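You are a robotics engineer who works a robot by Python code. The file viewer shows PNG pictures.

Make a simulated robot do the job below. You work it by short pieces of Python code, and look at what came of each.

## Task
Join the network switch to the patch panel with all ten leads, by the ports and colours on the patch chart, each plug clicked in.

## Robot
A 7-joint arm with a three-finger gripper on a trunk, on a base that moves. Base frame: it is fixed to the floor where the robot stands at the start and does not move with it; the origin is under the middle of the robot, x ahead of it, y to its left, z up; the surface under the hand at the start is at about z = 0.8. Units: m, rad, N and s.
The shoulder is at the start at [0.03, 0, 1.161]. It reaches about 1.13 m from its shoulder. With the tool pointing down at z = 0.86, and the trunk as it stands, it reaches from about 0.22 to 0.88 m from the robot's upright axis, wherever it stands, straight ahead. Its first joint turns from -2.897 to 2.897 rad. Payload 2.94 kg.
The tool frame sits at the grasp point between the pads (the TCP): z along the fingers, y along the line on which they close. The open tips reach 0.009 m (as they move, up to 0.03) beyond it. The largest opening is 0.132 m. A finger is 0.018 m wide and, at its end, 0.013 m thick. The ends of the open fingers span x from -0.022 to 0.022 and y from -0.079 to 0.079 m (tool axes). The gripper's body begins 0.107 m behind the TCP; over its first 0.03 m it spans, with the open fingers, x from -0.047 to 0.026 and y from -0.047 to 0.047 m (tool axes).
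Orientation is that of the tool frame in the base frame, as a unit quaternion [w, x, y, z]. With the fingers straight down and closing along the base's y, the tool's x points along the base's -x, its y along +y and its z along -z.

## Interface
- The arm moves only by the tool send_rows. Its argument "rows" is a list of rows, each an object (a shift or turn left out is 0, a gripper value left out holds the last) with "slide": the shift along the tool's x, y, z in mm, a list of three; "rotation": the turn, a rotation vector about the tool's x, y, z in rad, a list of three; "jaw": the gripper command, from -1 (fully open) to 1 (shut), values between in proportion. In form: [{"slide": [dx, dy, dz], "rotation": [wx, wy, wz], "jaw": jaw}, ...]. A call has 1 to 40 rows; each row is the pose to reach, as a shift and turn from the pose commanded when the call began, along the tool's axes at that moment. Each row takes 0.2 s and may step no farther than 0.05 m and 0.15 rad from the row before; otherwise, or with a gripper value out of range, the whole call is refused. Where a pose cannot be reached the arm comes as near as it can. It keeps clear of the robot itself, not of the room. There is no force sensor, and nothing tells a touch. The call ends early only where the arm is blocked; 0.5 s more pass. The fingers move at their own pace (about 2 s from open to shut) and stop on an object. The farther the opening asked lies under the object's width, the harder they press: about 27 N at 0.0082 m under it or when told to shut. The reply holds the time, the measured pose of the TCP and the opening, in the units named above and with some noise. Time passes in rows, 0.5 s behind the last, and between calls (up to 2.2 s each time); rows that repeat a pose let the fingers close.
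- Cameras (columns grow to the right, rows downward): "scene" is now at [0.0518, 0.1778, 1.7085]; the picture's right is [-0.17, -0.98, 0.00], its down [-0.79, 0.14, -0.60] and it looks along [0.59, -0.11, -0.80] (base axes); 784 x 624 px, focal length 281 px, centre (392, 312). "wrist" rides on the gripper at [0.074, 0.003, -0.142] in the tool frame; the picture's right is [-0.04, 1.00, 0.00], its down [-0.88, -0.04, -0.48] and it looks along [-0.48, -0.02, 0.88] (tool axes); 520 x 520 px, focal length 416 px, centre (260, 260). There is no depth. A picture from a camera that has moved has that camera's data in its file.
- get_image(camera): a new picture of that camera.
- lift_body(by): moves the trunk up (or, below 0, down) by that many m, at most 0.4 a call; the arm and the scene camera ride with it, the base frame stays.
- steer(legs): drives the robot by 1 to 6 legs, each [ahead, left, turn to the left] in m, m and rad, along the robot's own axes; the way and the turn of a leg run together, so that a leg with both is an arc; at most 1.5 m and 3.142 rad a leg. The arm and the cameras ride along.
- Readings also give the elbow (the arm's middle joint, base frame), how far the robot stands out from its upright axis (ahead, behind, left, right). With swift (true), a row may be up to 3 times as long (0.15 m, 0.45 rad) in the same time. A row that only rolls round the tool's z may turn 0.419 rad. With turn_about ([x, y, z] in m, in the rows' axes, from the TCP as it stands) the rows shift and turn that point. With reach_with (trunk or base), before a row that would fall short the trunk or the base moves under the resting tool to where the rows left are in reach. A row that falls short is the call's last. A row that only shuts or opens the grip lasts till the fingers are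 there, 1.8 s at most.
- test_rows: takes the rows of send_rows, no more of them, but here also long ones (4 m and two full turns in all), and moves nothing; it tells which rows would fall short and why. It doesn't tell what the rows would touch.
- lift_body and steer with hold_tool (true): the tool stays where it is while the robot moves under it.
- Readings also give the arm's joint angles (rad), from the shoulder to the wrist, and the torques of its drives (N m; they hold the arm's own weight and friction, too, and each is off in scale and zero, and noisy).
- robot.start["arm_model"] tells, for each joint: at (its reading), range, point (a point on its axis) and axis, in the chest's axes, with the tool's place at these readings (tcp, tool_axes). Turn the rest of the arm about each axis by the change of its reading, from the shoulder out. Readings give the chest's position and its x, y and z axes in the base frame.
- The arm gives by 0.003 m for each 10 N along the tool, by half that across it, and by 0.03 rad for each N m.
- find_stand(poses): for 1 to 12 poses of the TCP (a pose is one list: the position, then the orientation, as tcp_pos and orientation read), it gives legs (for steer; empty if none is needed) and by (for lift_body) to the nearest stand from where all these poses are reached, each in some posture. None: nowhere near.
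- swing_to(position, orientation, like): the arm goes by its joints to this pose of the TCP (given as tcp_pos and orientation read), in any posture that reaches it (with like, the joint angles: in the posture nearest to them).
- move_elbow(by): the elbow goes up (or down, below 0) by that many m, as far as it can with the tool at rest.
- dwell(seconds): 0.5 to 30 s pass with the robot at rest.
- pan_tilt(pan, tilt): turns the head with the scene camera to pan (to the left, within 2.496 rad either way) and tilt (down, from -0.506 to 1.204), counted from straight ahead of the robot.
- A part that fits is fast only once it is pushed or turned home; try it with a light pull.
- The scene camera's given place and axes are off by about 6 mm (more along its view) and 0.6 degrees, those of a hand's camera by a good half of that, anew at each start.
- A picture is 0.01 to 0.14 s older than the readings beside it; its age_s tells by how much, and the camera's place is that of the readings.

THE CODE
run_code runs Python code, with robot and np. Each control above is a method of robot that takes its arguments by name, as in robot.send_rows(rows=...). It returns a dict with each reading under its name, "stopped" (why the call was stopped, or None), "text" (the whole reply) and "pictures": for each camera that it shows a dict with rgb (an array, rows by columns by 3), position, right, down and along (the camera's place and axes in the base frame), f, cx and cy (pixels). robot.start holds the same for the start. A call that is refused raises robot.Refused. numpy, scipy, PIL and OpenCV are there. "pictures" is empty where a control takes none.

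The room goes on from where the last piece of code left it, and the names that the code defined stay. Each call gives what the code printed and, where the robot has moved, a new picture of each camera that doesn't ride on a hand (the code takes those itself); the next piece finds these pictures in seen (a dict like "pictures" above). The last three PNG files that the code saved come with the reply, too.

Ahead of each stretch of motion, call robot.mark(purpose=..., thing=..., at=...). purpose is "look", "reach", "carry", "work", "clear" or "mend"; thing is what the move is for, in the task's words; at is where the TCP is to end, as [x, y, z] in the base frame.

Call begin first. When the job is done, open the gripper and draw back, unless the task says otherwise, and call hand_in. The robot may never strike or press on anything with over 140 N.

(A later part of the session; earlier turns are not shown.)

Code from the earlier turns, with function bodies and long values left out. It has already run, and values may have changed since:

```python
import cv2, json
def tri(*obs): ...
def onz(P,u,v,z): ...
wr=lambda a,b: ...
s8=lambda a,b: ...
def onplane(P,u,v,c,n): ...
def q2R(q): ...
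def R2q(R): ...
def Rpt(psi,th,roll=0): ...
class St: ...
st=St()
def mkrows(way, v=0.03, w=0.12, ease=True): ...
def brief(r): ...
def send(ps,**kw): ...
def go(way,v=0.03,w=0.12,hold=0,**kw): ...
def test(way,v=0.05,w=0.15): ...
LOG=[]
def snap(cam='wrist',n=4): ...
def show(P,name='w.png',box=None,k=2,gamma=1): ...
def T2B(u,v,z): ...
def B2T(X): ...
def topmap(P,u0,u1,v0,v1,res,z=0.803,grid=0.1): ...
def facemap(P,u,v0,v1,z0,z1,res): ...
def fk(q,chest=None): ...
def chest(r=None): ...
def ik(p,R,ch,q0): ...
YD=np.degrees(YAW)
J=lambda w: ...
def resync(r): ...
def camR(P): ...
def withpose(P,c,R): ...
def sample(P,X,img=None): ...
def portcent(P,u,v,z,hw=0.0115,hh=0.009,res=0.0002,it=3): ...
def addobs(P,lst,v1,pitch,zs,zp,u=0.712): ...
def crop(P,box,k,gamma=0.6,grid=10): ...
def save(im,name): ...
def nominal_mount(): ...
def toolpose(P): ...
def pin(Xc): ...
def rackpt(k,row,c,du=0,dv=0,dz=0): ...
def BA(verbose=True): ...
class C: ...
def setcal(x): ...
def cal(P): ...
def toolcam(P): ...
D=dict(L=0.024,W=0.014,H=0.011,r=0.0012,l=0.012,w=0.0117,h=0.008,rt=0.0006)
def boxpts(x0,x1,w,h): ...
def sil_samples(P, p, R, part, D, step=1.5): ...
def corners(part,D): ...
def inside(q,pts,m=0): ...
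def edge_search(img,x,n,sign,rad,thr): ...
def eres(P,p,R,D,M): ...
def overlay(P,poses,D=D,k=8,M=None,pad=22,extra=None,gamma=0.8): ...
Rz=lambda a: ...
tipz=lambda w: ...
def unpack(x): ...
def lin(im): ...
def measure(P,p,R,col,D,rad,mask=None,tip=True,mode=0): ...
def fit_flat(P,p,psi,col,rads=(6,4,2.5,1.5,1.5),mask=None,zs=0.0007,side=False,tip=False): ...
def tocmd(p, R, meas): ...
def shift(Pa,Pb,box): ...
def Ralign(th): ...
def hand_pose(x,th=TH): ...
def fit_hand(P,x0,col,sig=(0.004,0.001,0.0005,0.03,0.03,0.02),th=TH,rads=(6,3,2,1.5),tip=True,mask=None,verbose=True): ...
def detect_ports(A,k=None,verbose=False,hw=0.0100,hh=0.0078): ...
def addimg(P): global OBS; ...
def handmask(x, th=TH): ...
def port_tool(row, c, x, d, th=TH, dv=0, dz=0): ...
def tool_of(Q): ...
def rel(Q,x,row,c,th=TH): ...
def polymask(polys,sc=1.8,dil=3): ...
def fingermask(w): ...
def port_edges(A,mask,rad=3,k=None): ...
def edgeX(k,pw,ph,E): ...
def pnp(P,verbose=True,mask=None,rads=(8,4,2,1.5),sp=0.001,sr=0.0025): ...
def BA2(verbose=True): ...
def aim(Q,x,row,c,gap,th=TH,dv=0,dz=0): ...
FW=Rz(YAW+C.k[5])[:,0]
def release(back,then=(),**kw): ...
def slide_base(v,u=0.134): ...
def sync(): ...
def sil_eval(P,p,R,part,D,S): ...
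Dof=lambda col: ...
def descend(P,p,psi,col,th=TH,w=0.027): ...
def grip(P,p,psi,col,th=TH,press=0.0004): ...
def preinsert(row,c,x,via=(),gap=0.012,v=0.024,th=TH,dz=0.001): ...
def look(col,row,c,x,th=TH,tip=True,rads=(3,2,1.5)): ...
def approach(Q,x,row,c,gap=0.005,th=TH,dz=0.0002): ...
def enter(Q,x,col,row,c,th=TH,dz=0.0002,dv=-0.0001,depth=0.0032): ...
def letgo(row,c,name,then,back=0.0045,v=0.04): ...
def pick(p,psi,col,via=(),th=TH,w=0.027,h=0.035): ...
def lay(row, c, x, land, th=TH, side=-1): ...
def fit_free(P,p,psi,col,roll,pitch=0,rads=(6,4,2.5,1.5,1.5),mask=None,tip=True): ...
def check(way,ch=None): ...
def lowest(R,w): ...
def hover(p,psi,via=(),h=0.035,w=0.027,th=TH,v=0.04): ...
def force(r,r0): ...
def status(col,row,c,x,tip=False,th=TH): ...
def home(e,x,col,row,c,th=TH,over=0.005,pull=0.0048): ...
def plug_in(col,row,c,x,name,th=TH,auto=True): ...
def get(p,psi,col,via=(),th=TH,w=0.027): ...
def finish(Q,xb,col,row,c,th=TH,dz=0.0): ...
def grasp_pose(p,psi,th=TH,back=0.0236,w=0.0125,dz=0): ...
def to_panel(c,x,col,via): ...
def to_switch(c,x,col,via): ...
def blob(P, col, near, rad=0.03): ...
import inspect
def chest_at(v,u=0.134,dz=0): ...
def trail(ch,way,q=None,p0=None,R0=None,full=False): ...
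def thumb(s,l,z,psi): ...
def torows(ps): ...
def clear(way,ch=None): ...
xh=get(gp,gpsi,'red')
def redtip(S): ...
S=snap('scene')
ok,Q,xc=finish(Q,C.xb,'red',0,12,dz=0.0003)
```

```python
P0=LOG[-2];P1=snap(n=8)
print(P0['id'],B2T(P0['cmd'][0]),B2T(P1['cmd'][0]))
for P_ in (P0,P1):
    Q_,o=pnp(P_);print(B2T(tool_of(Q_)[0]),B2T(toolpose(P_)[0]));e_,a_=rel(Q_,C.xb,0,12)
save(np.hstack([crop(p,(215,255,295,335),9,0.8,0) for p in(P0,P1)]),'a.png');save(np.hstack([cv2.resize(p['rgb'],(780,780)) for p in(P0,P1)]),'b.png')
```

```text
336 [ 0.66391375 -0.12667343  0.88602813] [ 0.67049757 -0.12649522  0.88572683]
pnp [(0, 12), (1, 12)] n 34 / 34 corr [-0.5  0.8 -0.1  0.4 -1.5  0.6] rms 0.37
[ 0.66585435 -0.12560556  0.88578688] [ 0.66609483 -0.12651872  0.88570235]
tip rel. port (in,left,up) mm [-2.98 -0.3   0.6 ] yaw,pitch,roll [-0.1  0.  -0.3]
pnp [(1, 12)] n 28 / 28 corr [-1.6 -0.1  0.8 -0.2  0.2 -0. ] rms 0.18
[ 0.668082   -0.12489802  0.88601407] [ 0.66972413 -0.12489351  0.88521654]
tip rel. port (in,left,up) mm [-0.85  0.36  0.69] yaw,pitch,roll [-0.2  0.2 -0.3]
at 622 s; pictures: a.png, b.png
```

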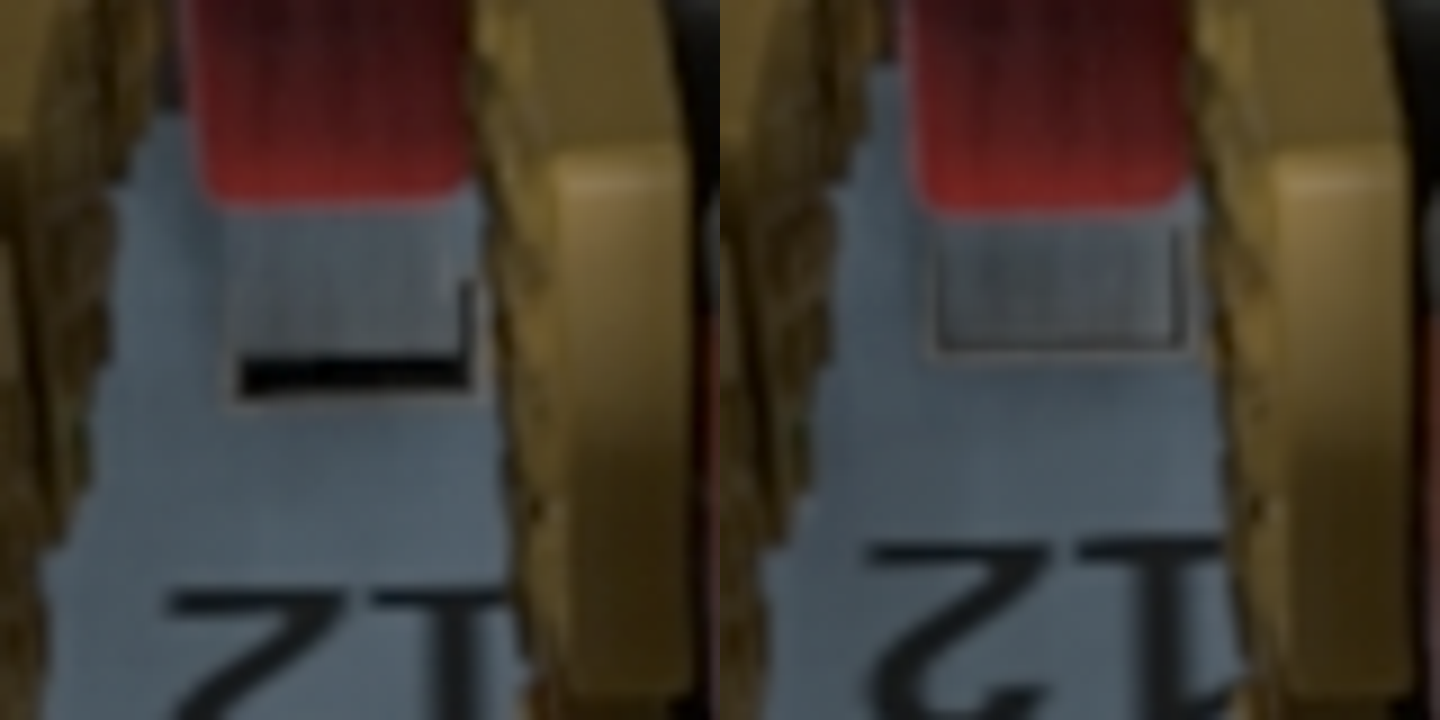

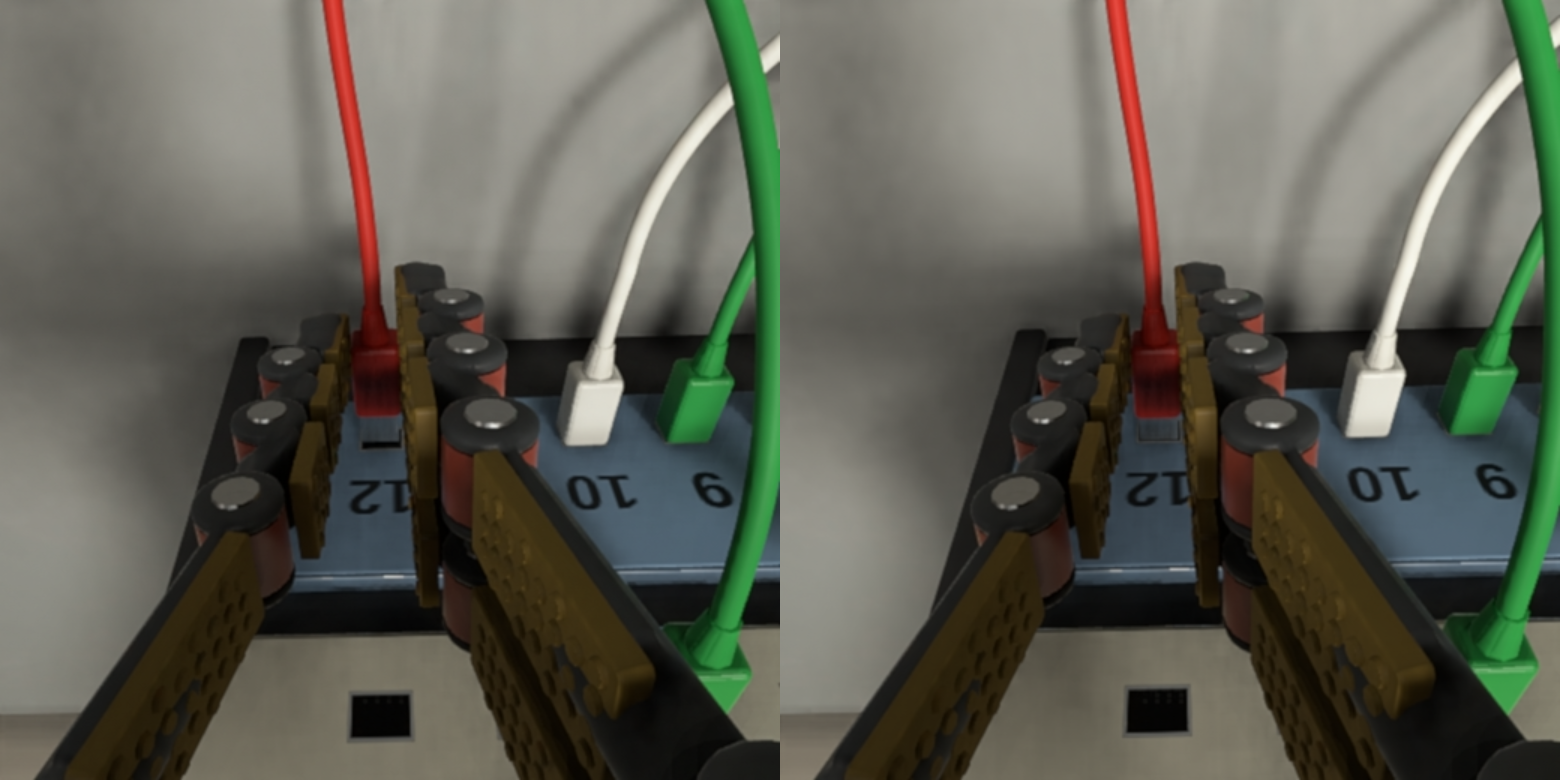

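```python
r=go([(st.p+FW*(0.0113-0.0015+0.0042),None)],v=0.003)
P1,Q,xa,e1,ia=status('red',0,12,C.xb)
save(np.hstack([crop(P1,(215,255,295,335),9,0.8,0),cv2.resize(P1['rgb'],(720,720))]),'a.png')
```

```text
t 623.5 tcp [0.6882, -0.0571, 0.8858] err mm [-5.5  0.5  0.1] rot [-0.003  0.016  0.004] grip 0.0139 stop None
tip rel. port (in,left,up) mm [8.92 0.35 1.12] yaw,pitch,roll [-1.   0.6 -0.2]
   in+up 10.04 unslipped [8.34 0.75 1.23] s 30.05 force N [16.4  4.9 -5.8]
at 624 s; pictures: scene, a.png
```

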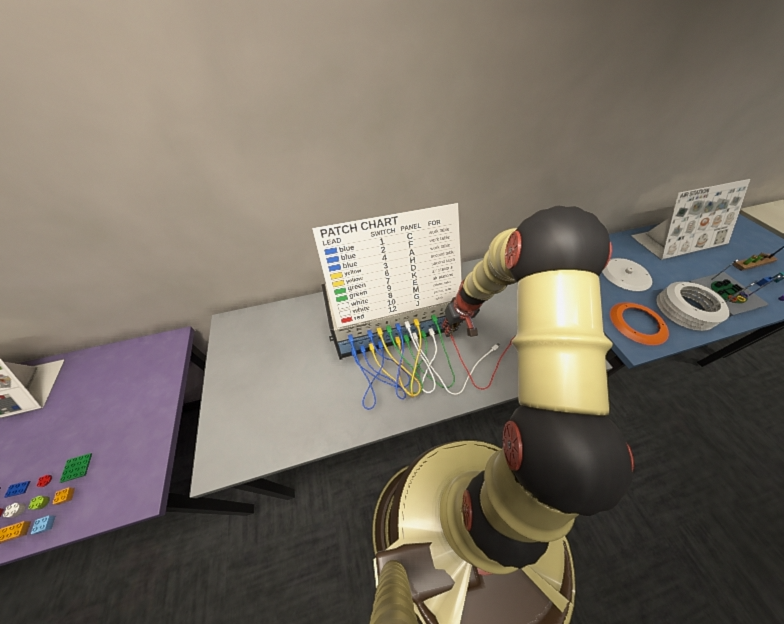

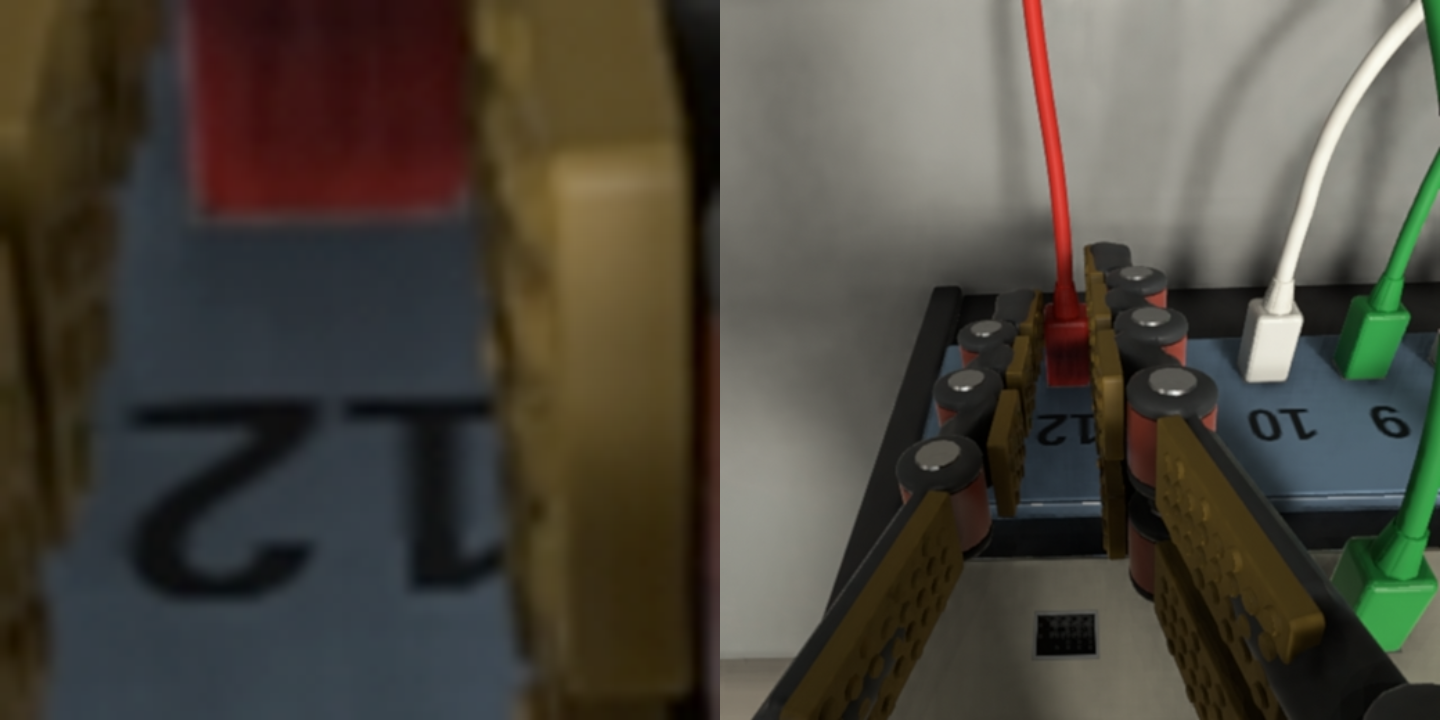

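```python
r=go([(st.p-FW*0.0102,None)],v=0.004)
P2,Q,xa,e2,ib=status('red',0,12,C.xb)
save(np.hstack([crop(p,(215,255,295,335),9,0.8,0) for p in(P1,P2)]),'a.png')
```

```text
t 624.3 tcp [0.6877, -0.0572, 0.8853] err mm [ 4.1  1.4 -0.4] rot [-0.004 -0.     0.002] grip 0.0139 stop None
tip rel. port (in,left,up) mm [8.91 0.45 1.25] yaw,pitch,roll [-0.5 -0.3 -0.3]
   in+up 10.16 unslipped [8.31 0.68 1.18] s 30.07 force N [-5.9 -0.1  0.2]
at 624 s; pictures: scene, a.png
```

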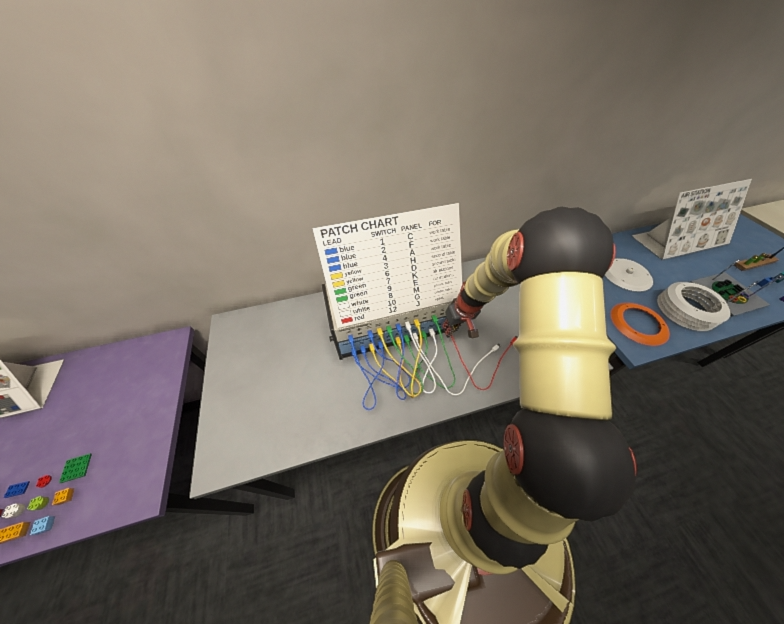

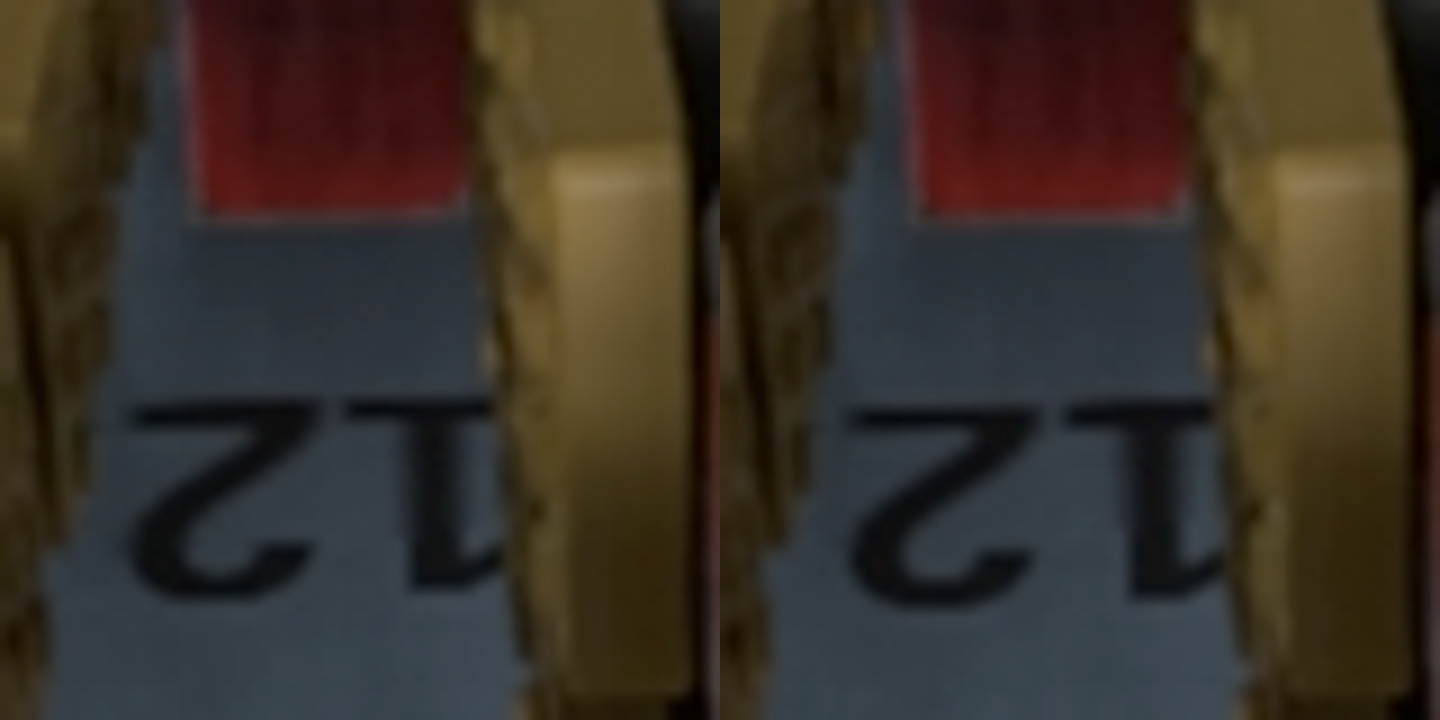

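```python
def seated(v):
    c=[P for P in LOG if P['cam']=='wrist' and 'F' in P and abs(B2T(P['cmd'][0])[1]-v)<0.005 and P['cmd'][0][2]<0.9];return c[-1]
ims=[crop(p,(215,255,295,335),6,0.8,0) for p in(seated(0.035),seated(-0.029),seated(-0.061),P2)]
save(np.clip(np.hstack(ims).astype(float)*1.7,0,255).astype(np.uint8),'a.png')
```

```text
at 624 s; pictures: a.png
```

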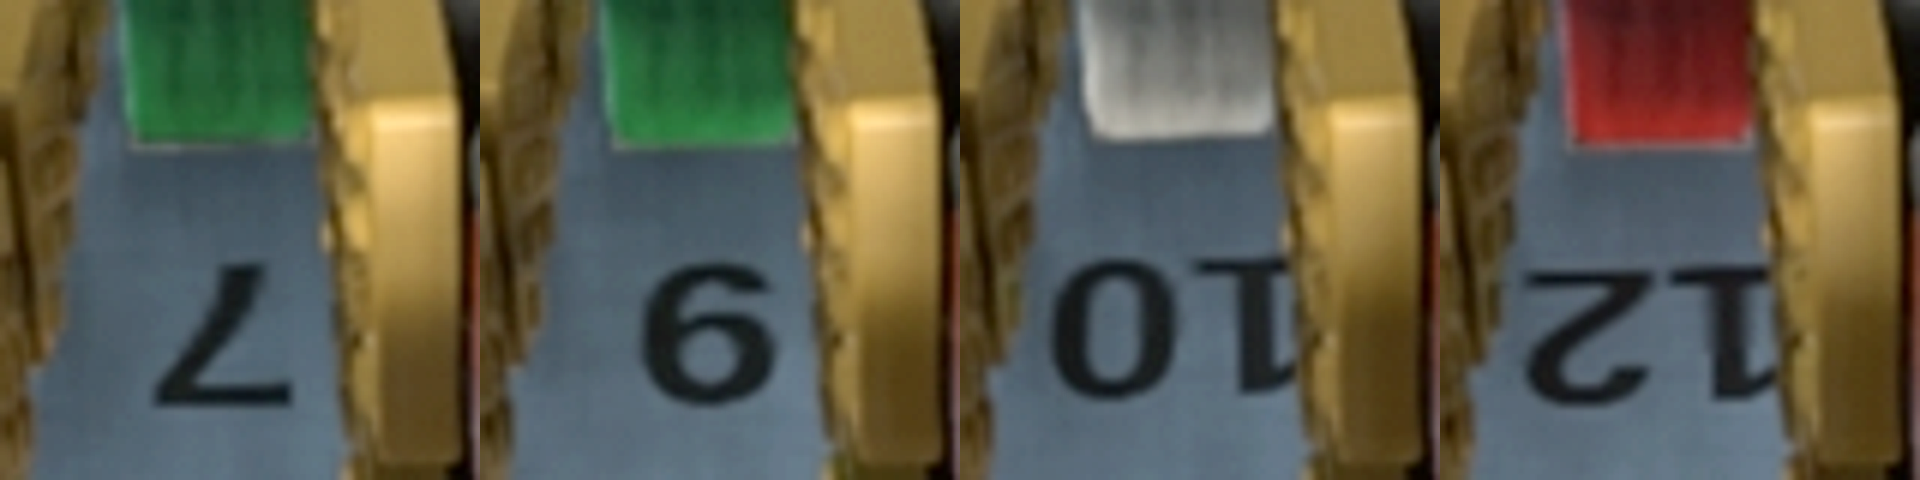

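```python
pa=onz(S,515.5,338.5,0.806);pb=onz(S,500,357,0.803);d=B2T(pa)-B2T(pb);h0=np.degrees(np.arctan2(d[1],d[0]));print(B2T(pa),h0)
pa=pa+T2B(0.0,0.008,0);g,Rg=grasp_pose(pa,h0+YD)
r=letgo(0,12,'red plug in switch port 12',[(T2B(0.66,-0.13,0.945),None,None)],back=0.0038)
robot.mark(purpose='reach',thing='red lead',at=g.tolist())
r=go([(T2B(0.635,-0.22,0.955),Rpt(YD+h0*0.4,12),J(0.027)),(g+[0,0,0.08],Rg,None,0.03)],v=0.04,w=0.14);sync()
W=snap();b=blob(W,'red',pa);print(B2T(b[0]),b[1]-YD)
gp,gpsi,im=fit_flat(cal(W),*b,'red',rads=(6,3,2,1.5),zs=0.0003,tip=True)
pf,af,imf=fit_free(cal(W),gp,gpsi,'red',0,rads=(2,1.5))
save(np.hstack([im,cv2.resize(W['rgb'],(640,640))]),'a.png')
```

```text
[ 0.61179117 -0.37836779  0.806     ] -60.7558917049739
t 625.8 tcp [0.6878, -0.0568, 0.8863] err mm [0.5 1.4 0.6] rot [-0.001  0.002  0.005] grip 0.0198 stop None
t 627.4 tcp [0.6683, -0.063, 0.9452] err mm [-1.4  0.5  0.2] rot [-0.001  0.002  0.005] grip 0.0198 stop None
t 630.3 tcp [0.63, -0.2835, 0.9112] err mm [ 1.1 -0.1 -0.7] rot [-0.002  0.     0.001] grip 0.0261 stop None
[ 0.61025321 -0.37220201  0.806     ] -59.42245744631167
flat fit T [ 0.6116 -0.3743  0.8059] psiT -59.3 rms 0.55 n 124
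free fit T [ 0.612  -0.3738  0.8062] psiT,pitch,roll [-58.1   0.6   3.4] rms 0.38 n 128
at 630 s; pictures: scene, a.png
```

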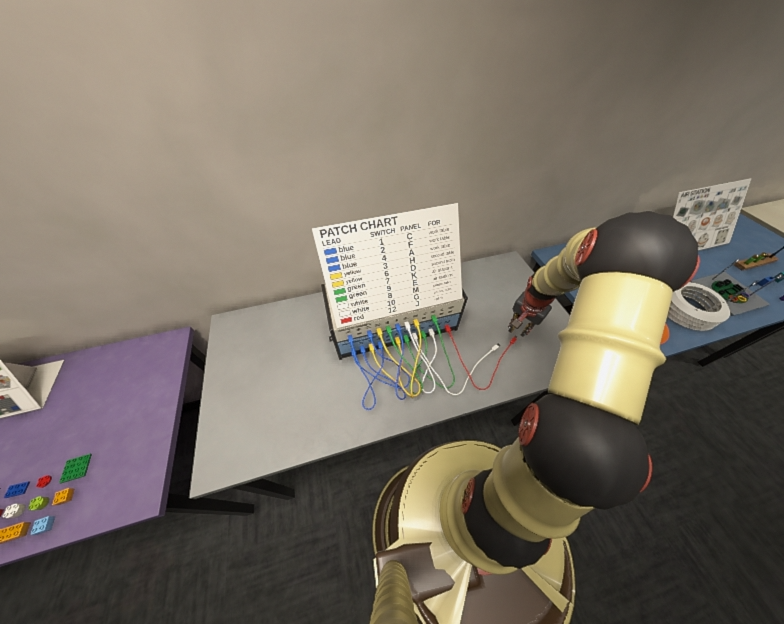

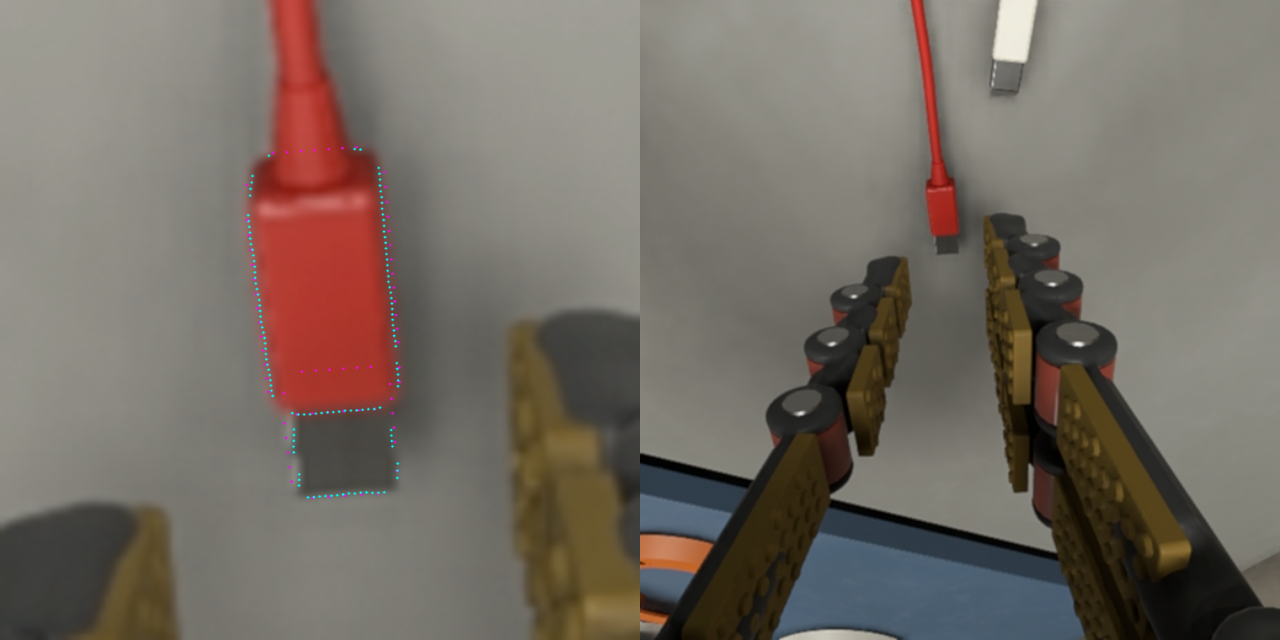

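```python
xh=get(gp,gpsi,'red')
if xh is not None:
    to_panel(9,xh,'red',[(T2B(0.585,-0.335,0.97),Rpt(YD-50,12)),(T2B(0.59,-0.24,1.035),Rpt(YD-30,12),None,0.024),(T2B(0.615,-0.09,1.035),Rpt(YD-6,12),None,0.022)])
    S=snap('scene');W=snap()
    save(np.hstack([cv2.resize(S['rgb'][260:460,350:550],(780,780),interpolation=cv2.INTER_CUBIC),cv2.resize(W['rgb'],(780,780))]),'a.png')
```

```text
t 631.4 tcp [0.6289, -0.2873, 0.8666] err mm [ 0.5  0.5 -0.3] rot [-0.    -0.002 -0.002] grip 0.0261 stop None
flat fit T [ 0.6119 -0.3741  0.8058] psiT -59.4 rms 0.49 n 139
free fit T [ 0.6122 -0.3738  0.8058] psiT,pitch,roll [-58.1   1.    1.5] rms 0.43 n 146
t 632.5 tcp [0.6307, -0.2874, 0.8328] err mm [ 1.7  1.  -1.4] rot [-0.001 -0.001 -0.002] grip 0.0261 stop None
flat fit T [ 0.612  -0.3731  0.8056] psiT -59.8 rms 0.59 n 158
to go (fwd,left,up) mm [-0.9 -0.7 -1.3] t6 -0.6 -0.58
t 633.7 tcp [0.6282, -0.2869, 0.8346] err mm [0.3 1.1 2. ] rot [-0.     0.006  0.001] grip 0.0138 stop None
h by readings -28.14 contact -26.53 t6 -0.47 t4 -7.94 -8.47
hand fit mm [ 29.41   0.44 -27.35] yaw,pitch,roll deg [0.1 0.2 0.1] rms 0.31 n 116
t 639.3 tcp [0.6502, 0.0342, 1.0069] err mm [ 1.1 -1.6  0.9] rot [0.005 0.001 0.   ] grip 0.0138 stop None
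at 639 s; pictures: scene, b.png, a.png
```

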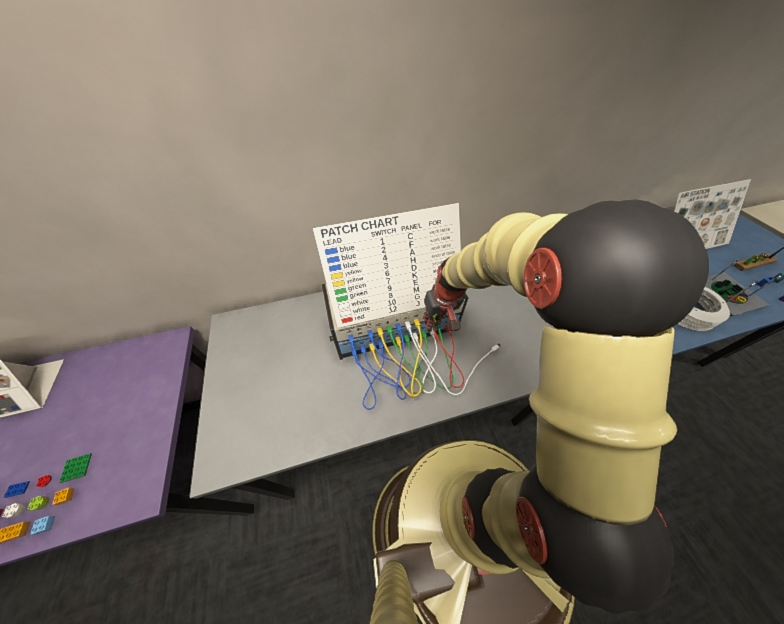

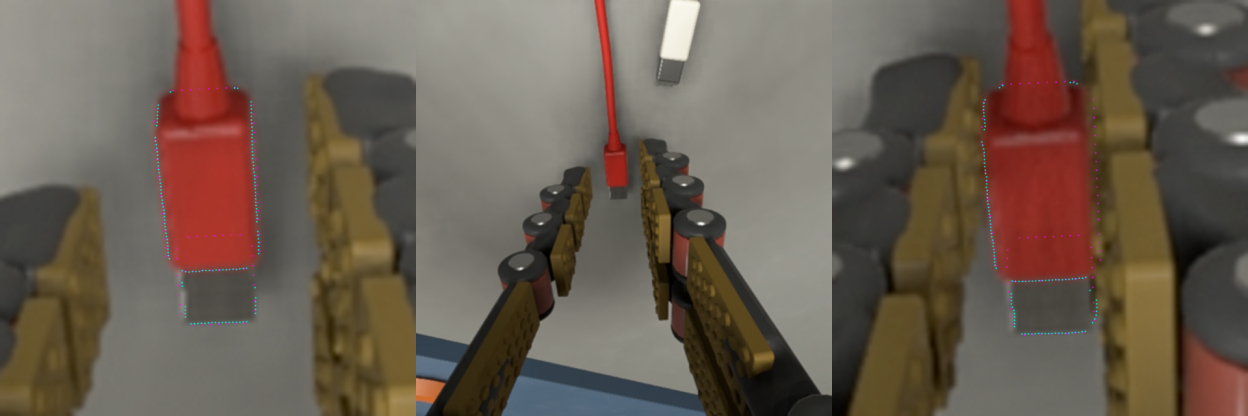

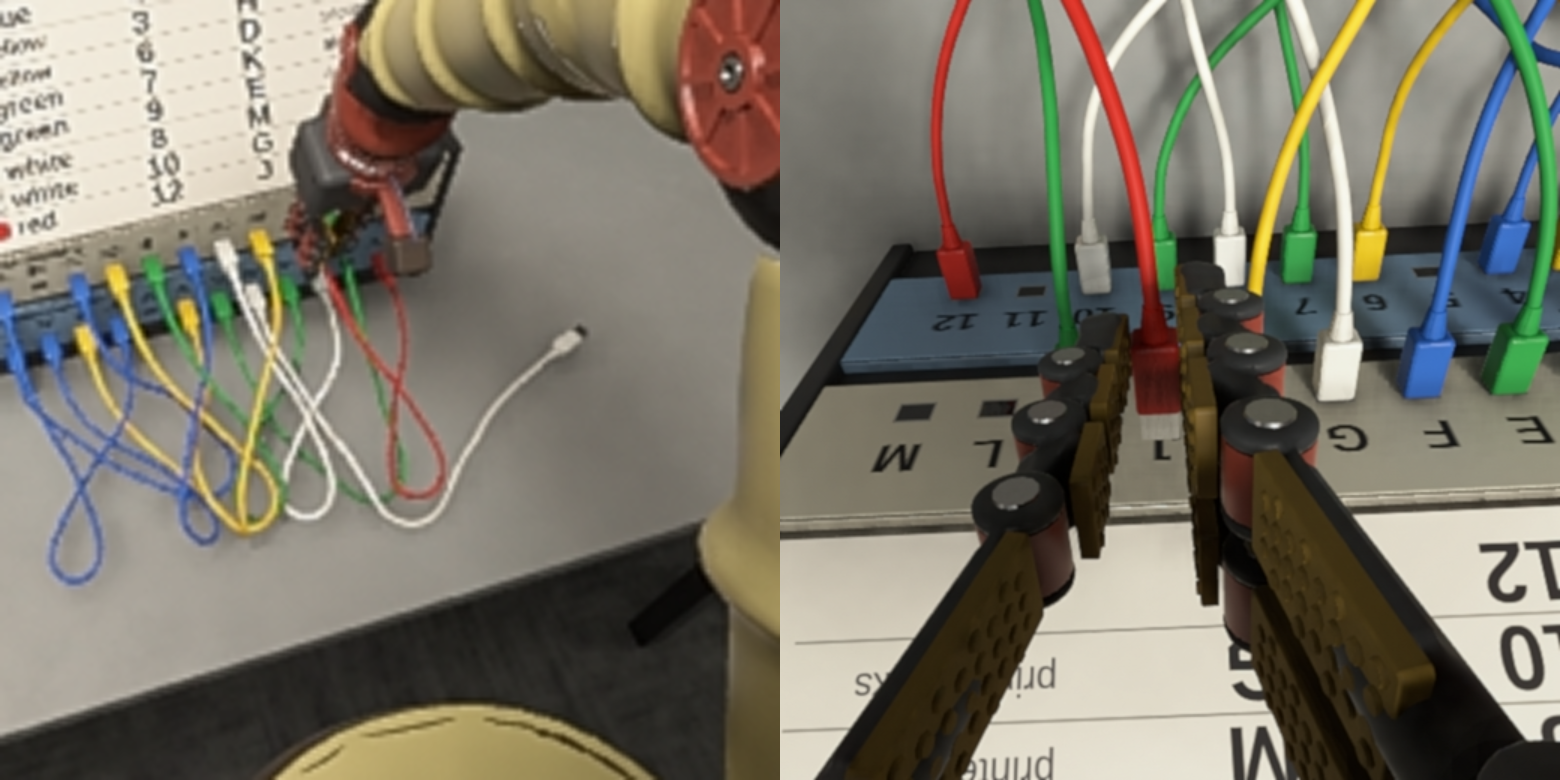

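```python
ok,Q,xc=plug_in('red',1,9,xh,'red plug into panel port J',auto=False)
```

```text
pnp [(0, 5), (0, 11), (1, 11), (1, 12)] n 100 / 100 corr [ 1.1  0.8 -0.3 -0.8  0.7  0.4] rms 0.26
hand fit mm [ 29.05   0.3  -27.35] yaw,pitch,roll deg [-0.7 -0.2  0.1] rms 0.34 n 109
tip rel. port (in,left,up) mm [-18.89  -0.35  35.67] yaw,pitch,roll [-0.7 -0.4  0.3]
t 640.6 tcp [0.663, 0.0357, 0.9706] err mm [-1.2  0.3 -1.2] rot [-0.002 -0.001 -0.003] grip 0.0138 stop None
pnp [(0, 5), (0, 11), (1, 9), (1, 11), (1, 12)] n 118 / 118 corr [1.2 0.9 0.2 0.5 2.  0.6] rms 0.25
hand fit mm [ 29.3    0.04 -27.36] yaw,pitch,roll deg [-1.3  0.2  0.1] rms 0.37 n 104
tip rel. port (in,left,up) mm [-5.85 -0.67 -0.25] yaw,pitch,roll [-0.7  0.6 -0.2]
STOP before entering
at 641 s; pictures: scene, a.png
```

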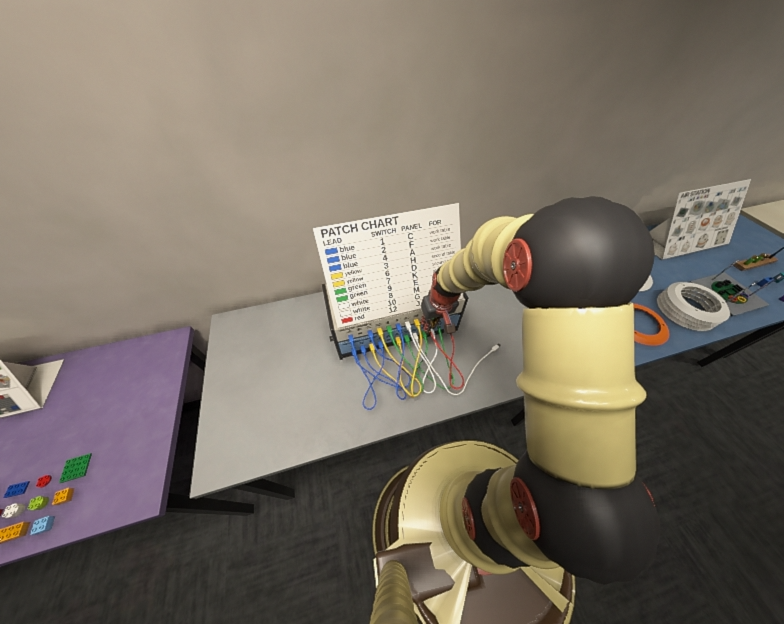

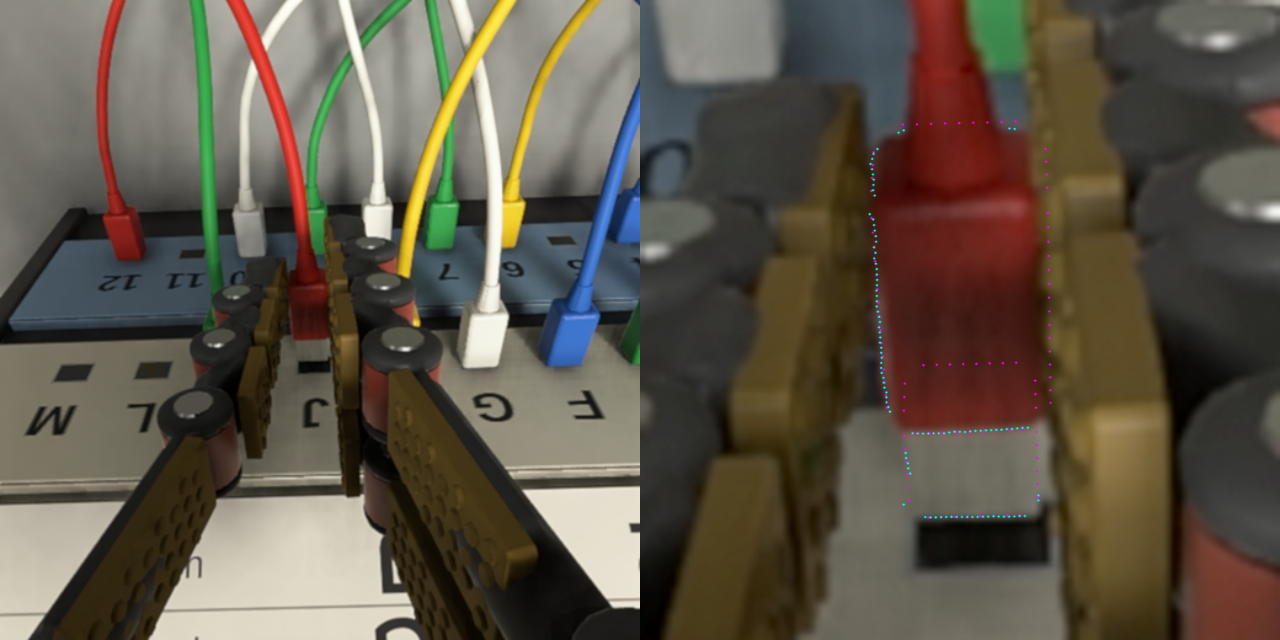

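```python
ok,Q,xc=finish(Q,C.xb,'red',1,9,dz=0.0)
```

```text
t 641.8 tcp [0.6717, 0.0385, 0.9721] err mm [-1.9  1.6  0. ] rot [-0.005  0.006 -0.001] grip 0.0138 stop None
tip rel. port (in,left,up) mm [ 2.25  0.24 -0.24] yaw,pitch,roll [-1.4  0.9 -0.2]
   in+up 2.01 unslipped [ 1.46  0.74 -0.05] s 30.09 force N [ 4.9  0.1 -0.2]
t 643.0 tcp [0.678, 0.038, 0.9721] err mm [-8.8 -0.2  0. ] rot [-0.007  0.015 -0.003] grip 0.0138 stop None
tip rel. port (in,left,up) mm [11.07 -0.05 -0.13] yaw,pitch,roll [-1.8  1.5 -0.3]
   in+up 10.94 unslipped [10.25  0.56  0.2 ] s 30.13 force N [16.6 -0.4 -1.8]
t 644.0 tcp [0.6791, 0.0376, 0.9712] err mm [ 2.1  0.4 -0.9] rot [-0.005 -0.001  0.001] grip 0.0138 stop None
tip rel. port (in,left,up) mm [11.1  -0.06 -0.11] yaw,pitch,roll [-1.4  0.7 -0.3]
   in+up 10.98 unslipped [10.25  0.45  0.04] s 30.15 force N [-4.  -3.3  1.7]
HELD
at 644 s; pictures: scene, a.png
```

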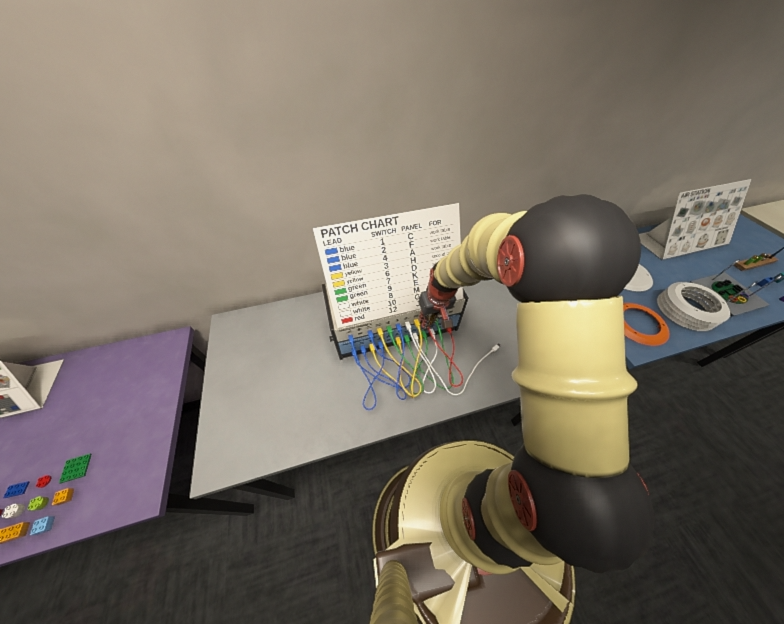

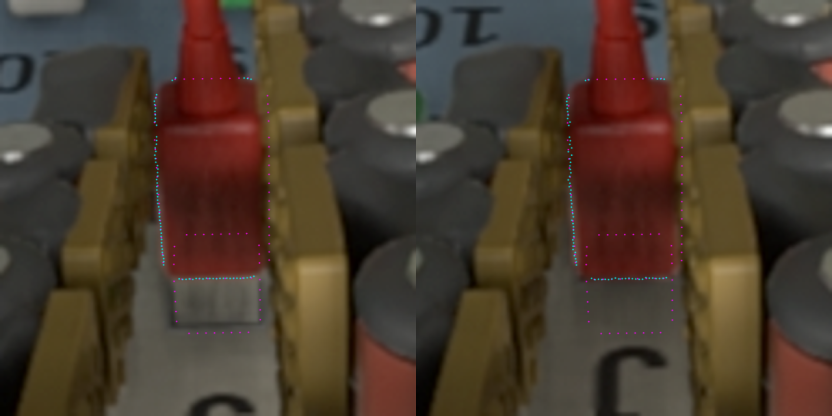

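```python
r=go([(st.p-FW*0.0018,None)],v=0.004)
P2,Q,xa,e2,ib=status('red',1,9,C.xb)
```

```text
t 644.5 tcp [0.6788, 0.0376, 0.9711] err mm [ 3.6  0.5 -1. ] rot [-0.004 -0.005 -0.001] grip 0.0138 stop None
tip rel. port (in,left,up) mm [10.86 -0.13  0.03] yaw,pitch,roll [-1.5  0.3 -0.3]
   in+up 10.89 unslipped [10.09  0.42  0.09] s 30.08 force N [-10.5  -0.6   5.2]
at 645 s; pictures: scene
```

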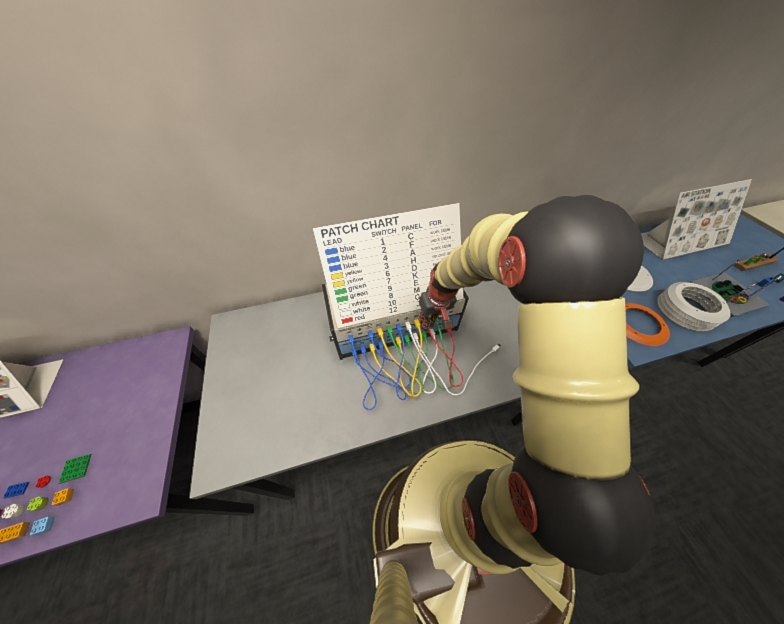

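```python
A=cal(W if False else [P for P in LOG if P['cam']=='wrist' and abs(B2T(P['cmd'][0])[1]+0.345)<0.01 and P['cmd'][0][2]>0.9][-1])
pa=onz(A,(1010-640)/640*520,62/640*520,0.8118);pt_=onz(A,(1005-640)/640*520,92/640*520,0.81);pb=onz(A,(1018-640)/640*520,0,0.8118);d=B2T(pt_)-B2T(pb);h0=np.degrees(np.arctan2(d[1],d[0]));print(B2T(pa),h0)
pa[2]=0.806;g,Rg=grasp_pose(pa,h0+YD)
r=letgo(1,9,'red plug in panel port J',[(T2B(0.652,-0.032,1.025),None,None)],back=0.004)
robot.mark(purpose='reach',thing='white lead',at=g.tolist())
r=go([(T2B(0.63,-0.12,1.025),Rpt(YD-18,12),J(0.027)),(T2B(0.60,-0.24,0.975),Rpt(YD+h0*0.8,12)),(g+[0,0,0.075],Rg,None,0.03)],v=0.04,w=0.14);sync()
W=snap()
gp,gpsi,im=fit_flat(cal(W),pa,h0+YD,'white',rads=(6,3,2,1.5),zs=0.0003,tip=True)
pf,af,imf=fit_free(cal(W),gp,gpsi,'white',0,rads=(2,1.5))
save(np.hstack([im,cv2.resize(W['rgb'],(640,640))]),'a.png')
```

```text
[ 0.60034643 -0.29239517  0.8118    ] -68.21179550804105
t 646.0 tcp [0.6784, 0.0384, 0.9724] err mm [-0.8  1.   0.3] rot [-0.004  0.001 -0.003] grip 0.02 stop None
t 647.8 tcp [0.6504, 0.0338, 1.0255] err mm [-1.5  0.5  0.5] rot [-0.004  0.001 -0.003] grip 0.02 stop None
t 651.2 tcp [0.6152, -0.2042, 0.9067] err mm [ 2.2  0.8 -0.2] rot [-0.002 -0.     0.002] grip 0.0266 stop None
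flat fit T [ 0.6015 -0.2921  0.8059] psiT -69.4 rms 0.44 n 133
free fit T [ 0.6013 -0.2921  0.806 ] psiT,pitch,roll [-68.9   0.2   0.1] rms 0.18 n 132
at 651 s; pictures: scene, a.png
```

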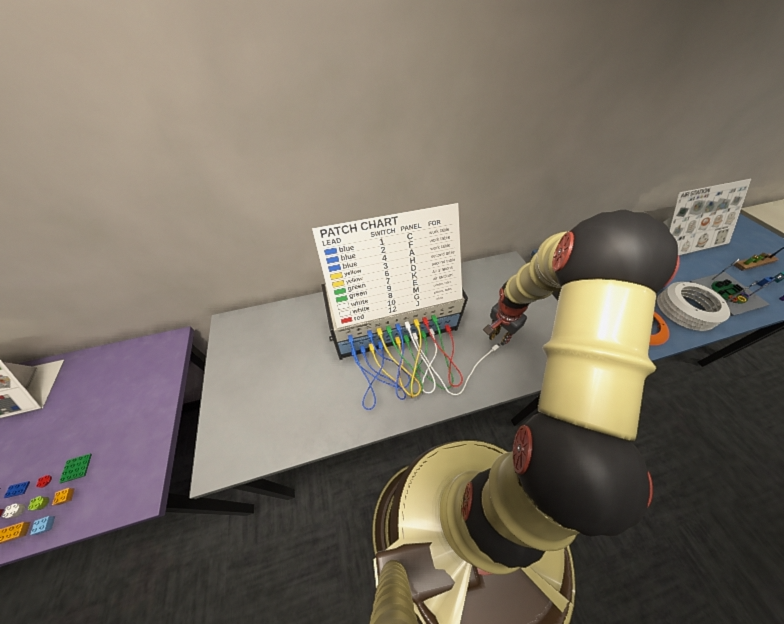

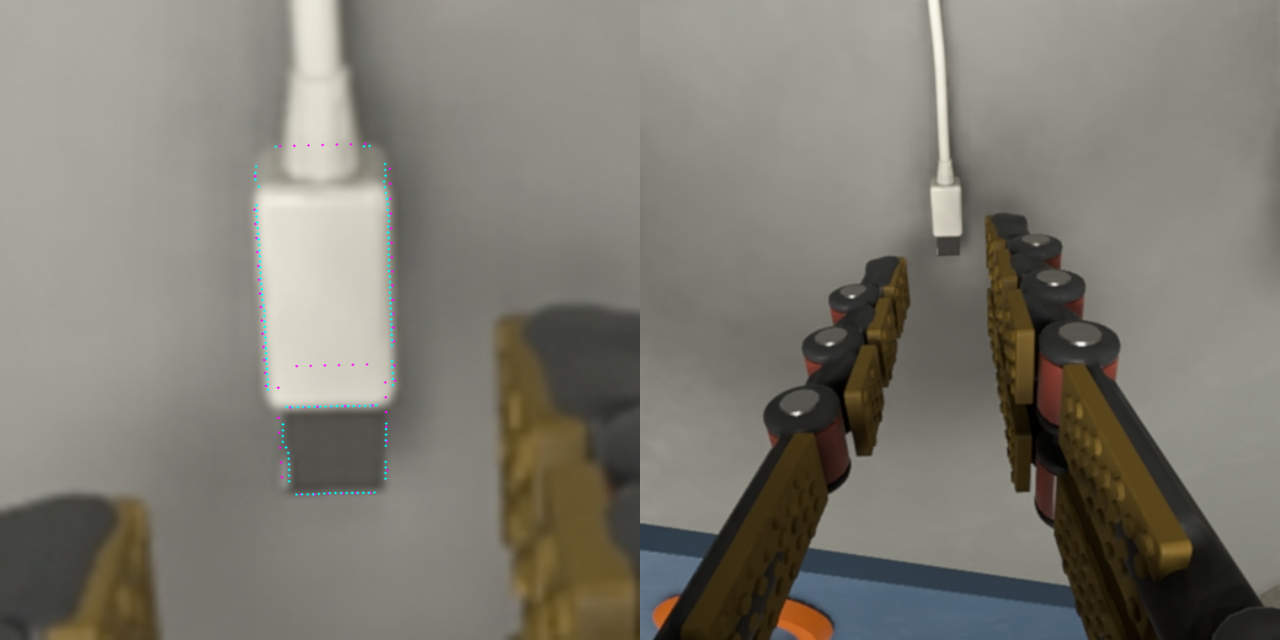

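```python
xh=get(gp,gpsi,'white')
if xh is not None:
    robot.mark(purpose='carry',thing='white lead',at=port_tool(1,12,xh,0.02)[0].tolist())
    p,R=port_tool(1,12,xh,D['l']+0.02)
    r=go([(st.p+[0,0,0.025],None,None,0.012),(T2B(0.60,-0.245,0.94),Rpt(YD-48,12)),(T2B(0.63,-0.17,0.995),Rpt(YD-16,12)),(p+[0,0,0.025],R,None,0.014)],v=0.026,w=0.13);sync()
    S=snap('scene');W=snap()
    save(np.hstack([cv2.resize(S['rgb'][260:460,350:550],(780,780),interpolation=cv2.INTER_CUBIC),cv2.resize(W['rgb'],(780,780))]),'a.png')
    P,Q,xa,e,ia=look('white',1,12,xh)
```

```text
t 652.2 tcp [0.6142, -0.2048, 0.8658] err mm [-0.4 -0.5 -1.1] rot [ 0.001 -0.003  0.004] grip 0.0266 stop None
flat fit T [ 0.6008 -0.2925  0.8059] psiT -69.9 rms 0.43 n 147
free fit T [ 0.6007 -0.2922  0.8061] psiT,pitch,roll [-70.    2.2  -2.6] rms 0.3 n 146
t 653.4 tcp [0.6145, -0.205, 0.8342] err mm [-0.1  0.1 -0.6] rot [ 0.004  0.002 -0.004] grip 0.0266 stop None
flat fit T [ 0.6005 -0.2924  0.8058] psiT -69.9 rms 0.43 n 153
to go (fwd,left,up) mm [ 0.1  0.2 -2.4] t6 -0.42 -0.31
t 654.9 tcp [0.6147, -0.2053, 0.8327] err mm [-0.1 -0.2  0.6] rot [ 0.002  0.003 -0.006] grip 0.0139 stop None
h by readings -26.37 contact -26.53 t6 -0.29 t4 -7.47 -9.03
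hand fit mm [ 28.6    0.12 -26.55] yaw,pitch,roll deg [-0.4  0.3  0. ] rms 0.36 n 114
t 658.7 tcp [0.6611, -0.0587, 0.9974] err mm [2.  0.9 2.2] rot [ 0.     0.004 -0.009] grip 0.0139 stop None
no ports
hand fit mm [ 28.38  -0.17 -26.56] yaw,pitch,roll deg [-1.4  0.8 -0. ] rms 0.34 n 56
tip rel. port (in,left,up) mm [-18.96   0.17  26.42] yaw,pitch,roll [-1.5  0.8 -0. ]
at 659 s; pictures: scene, b.png, a.png
```

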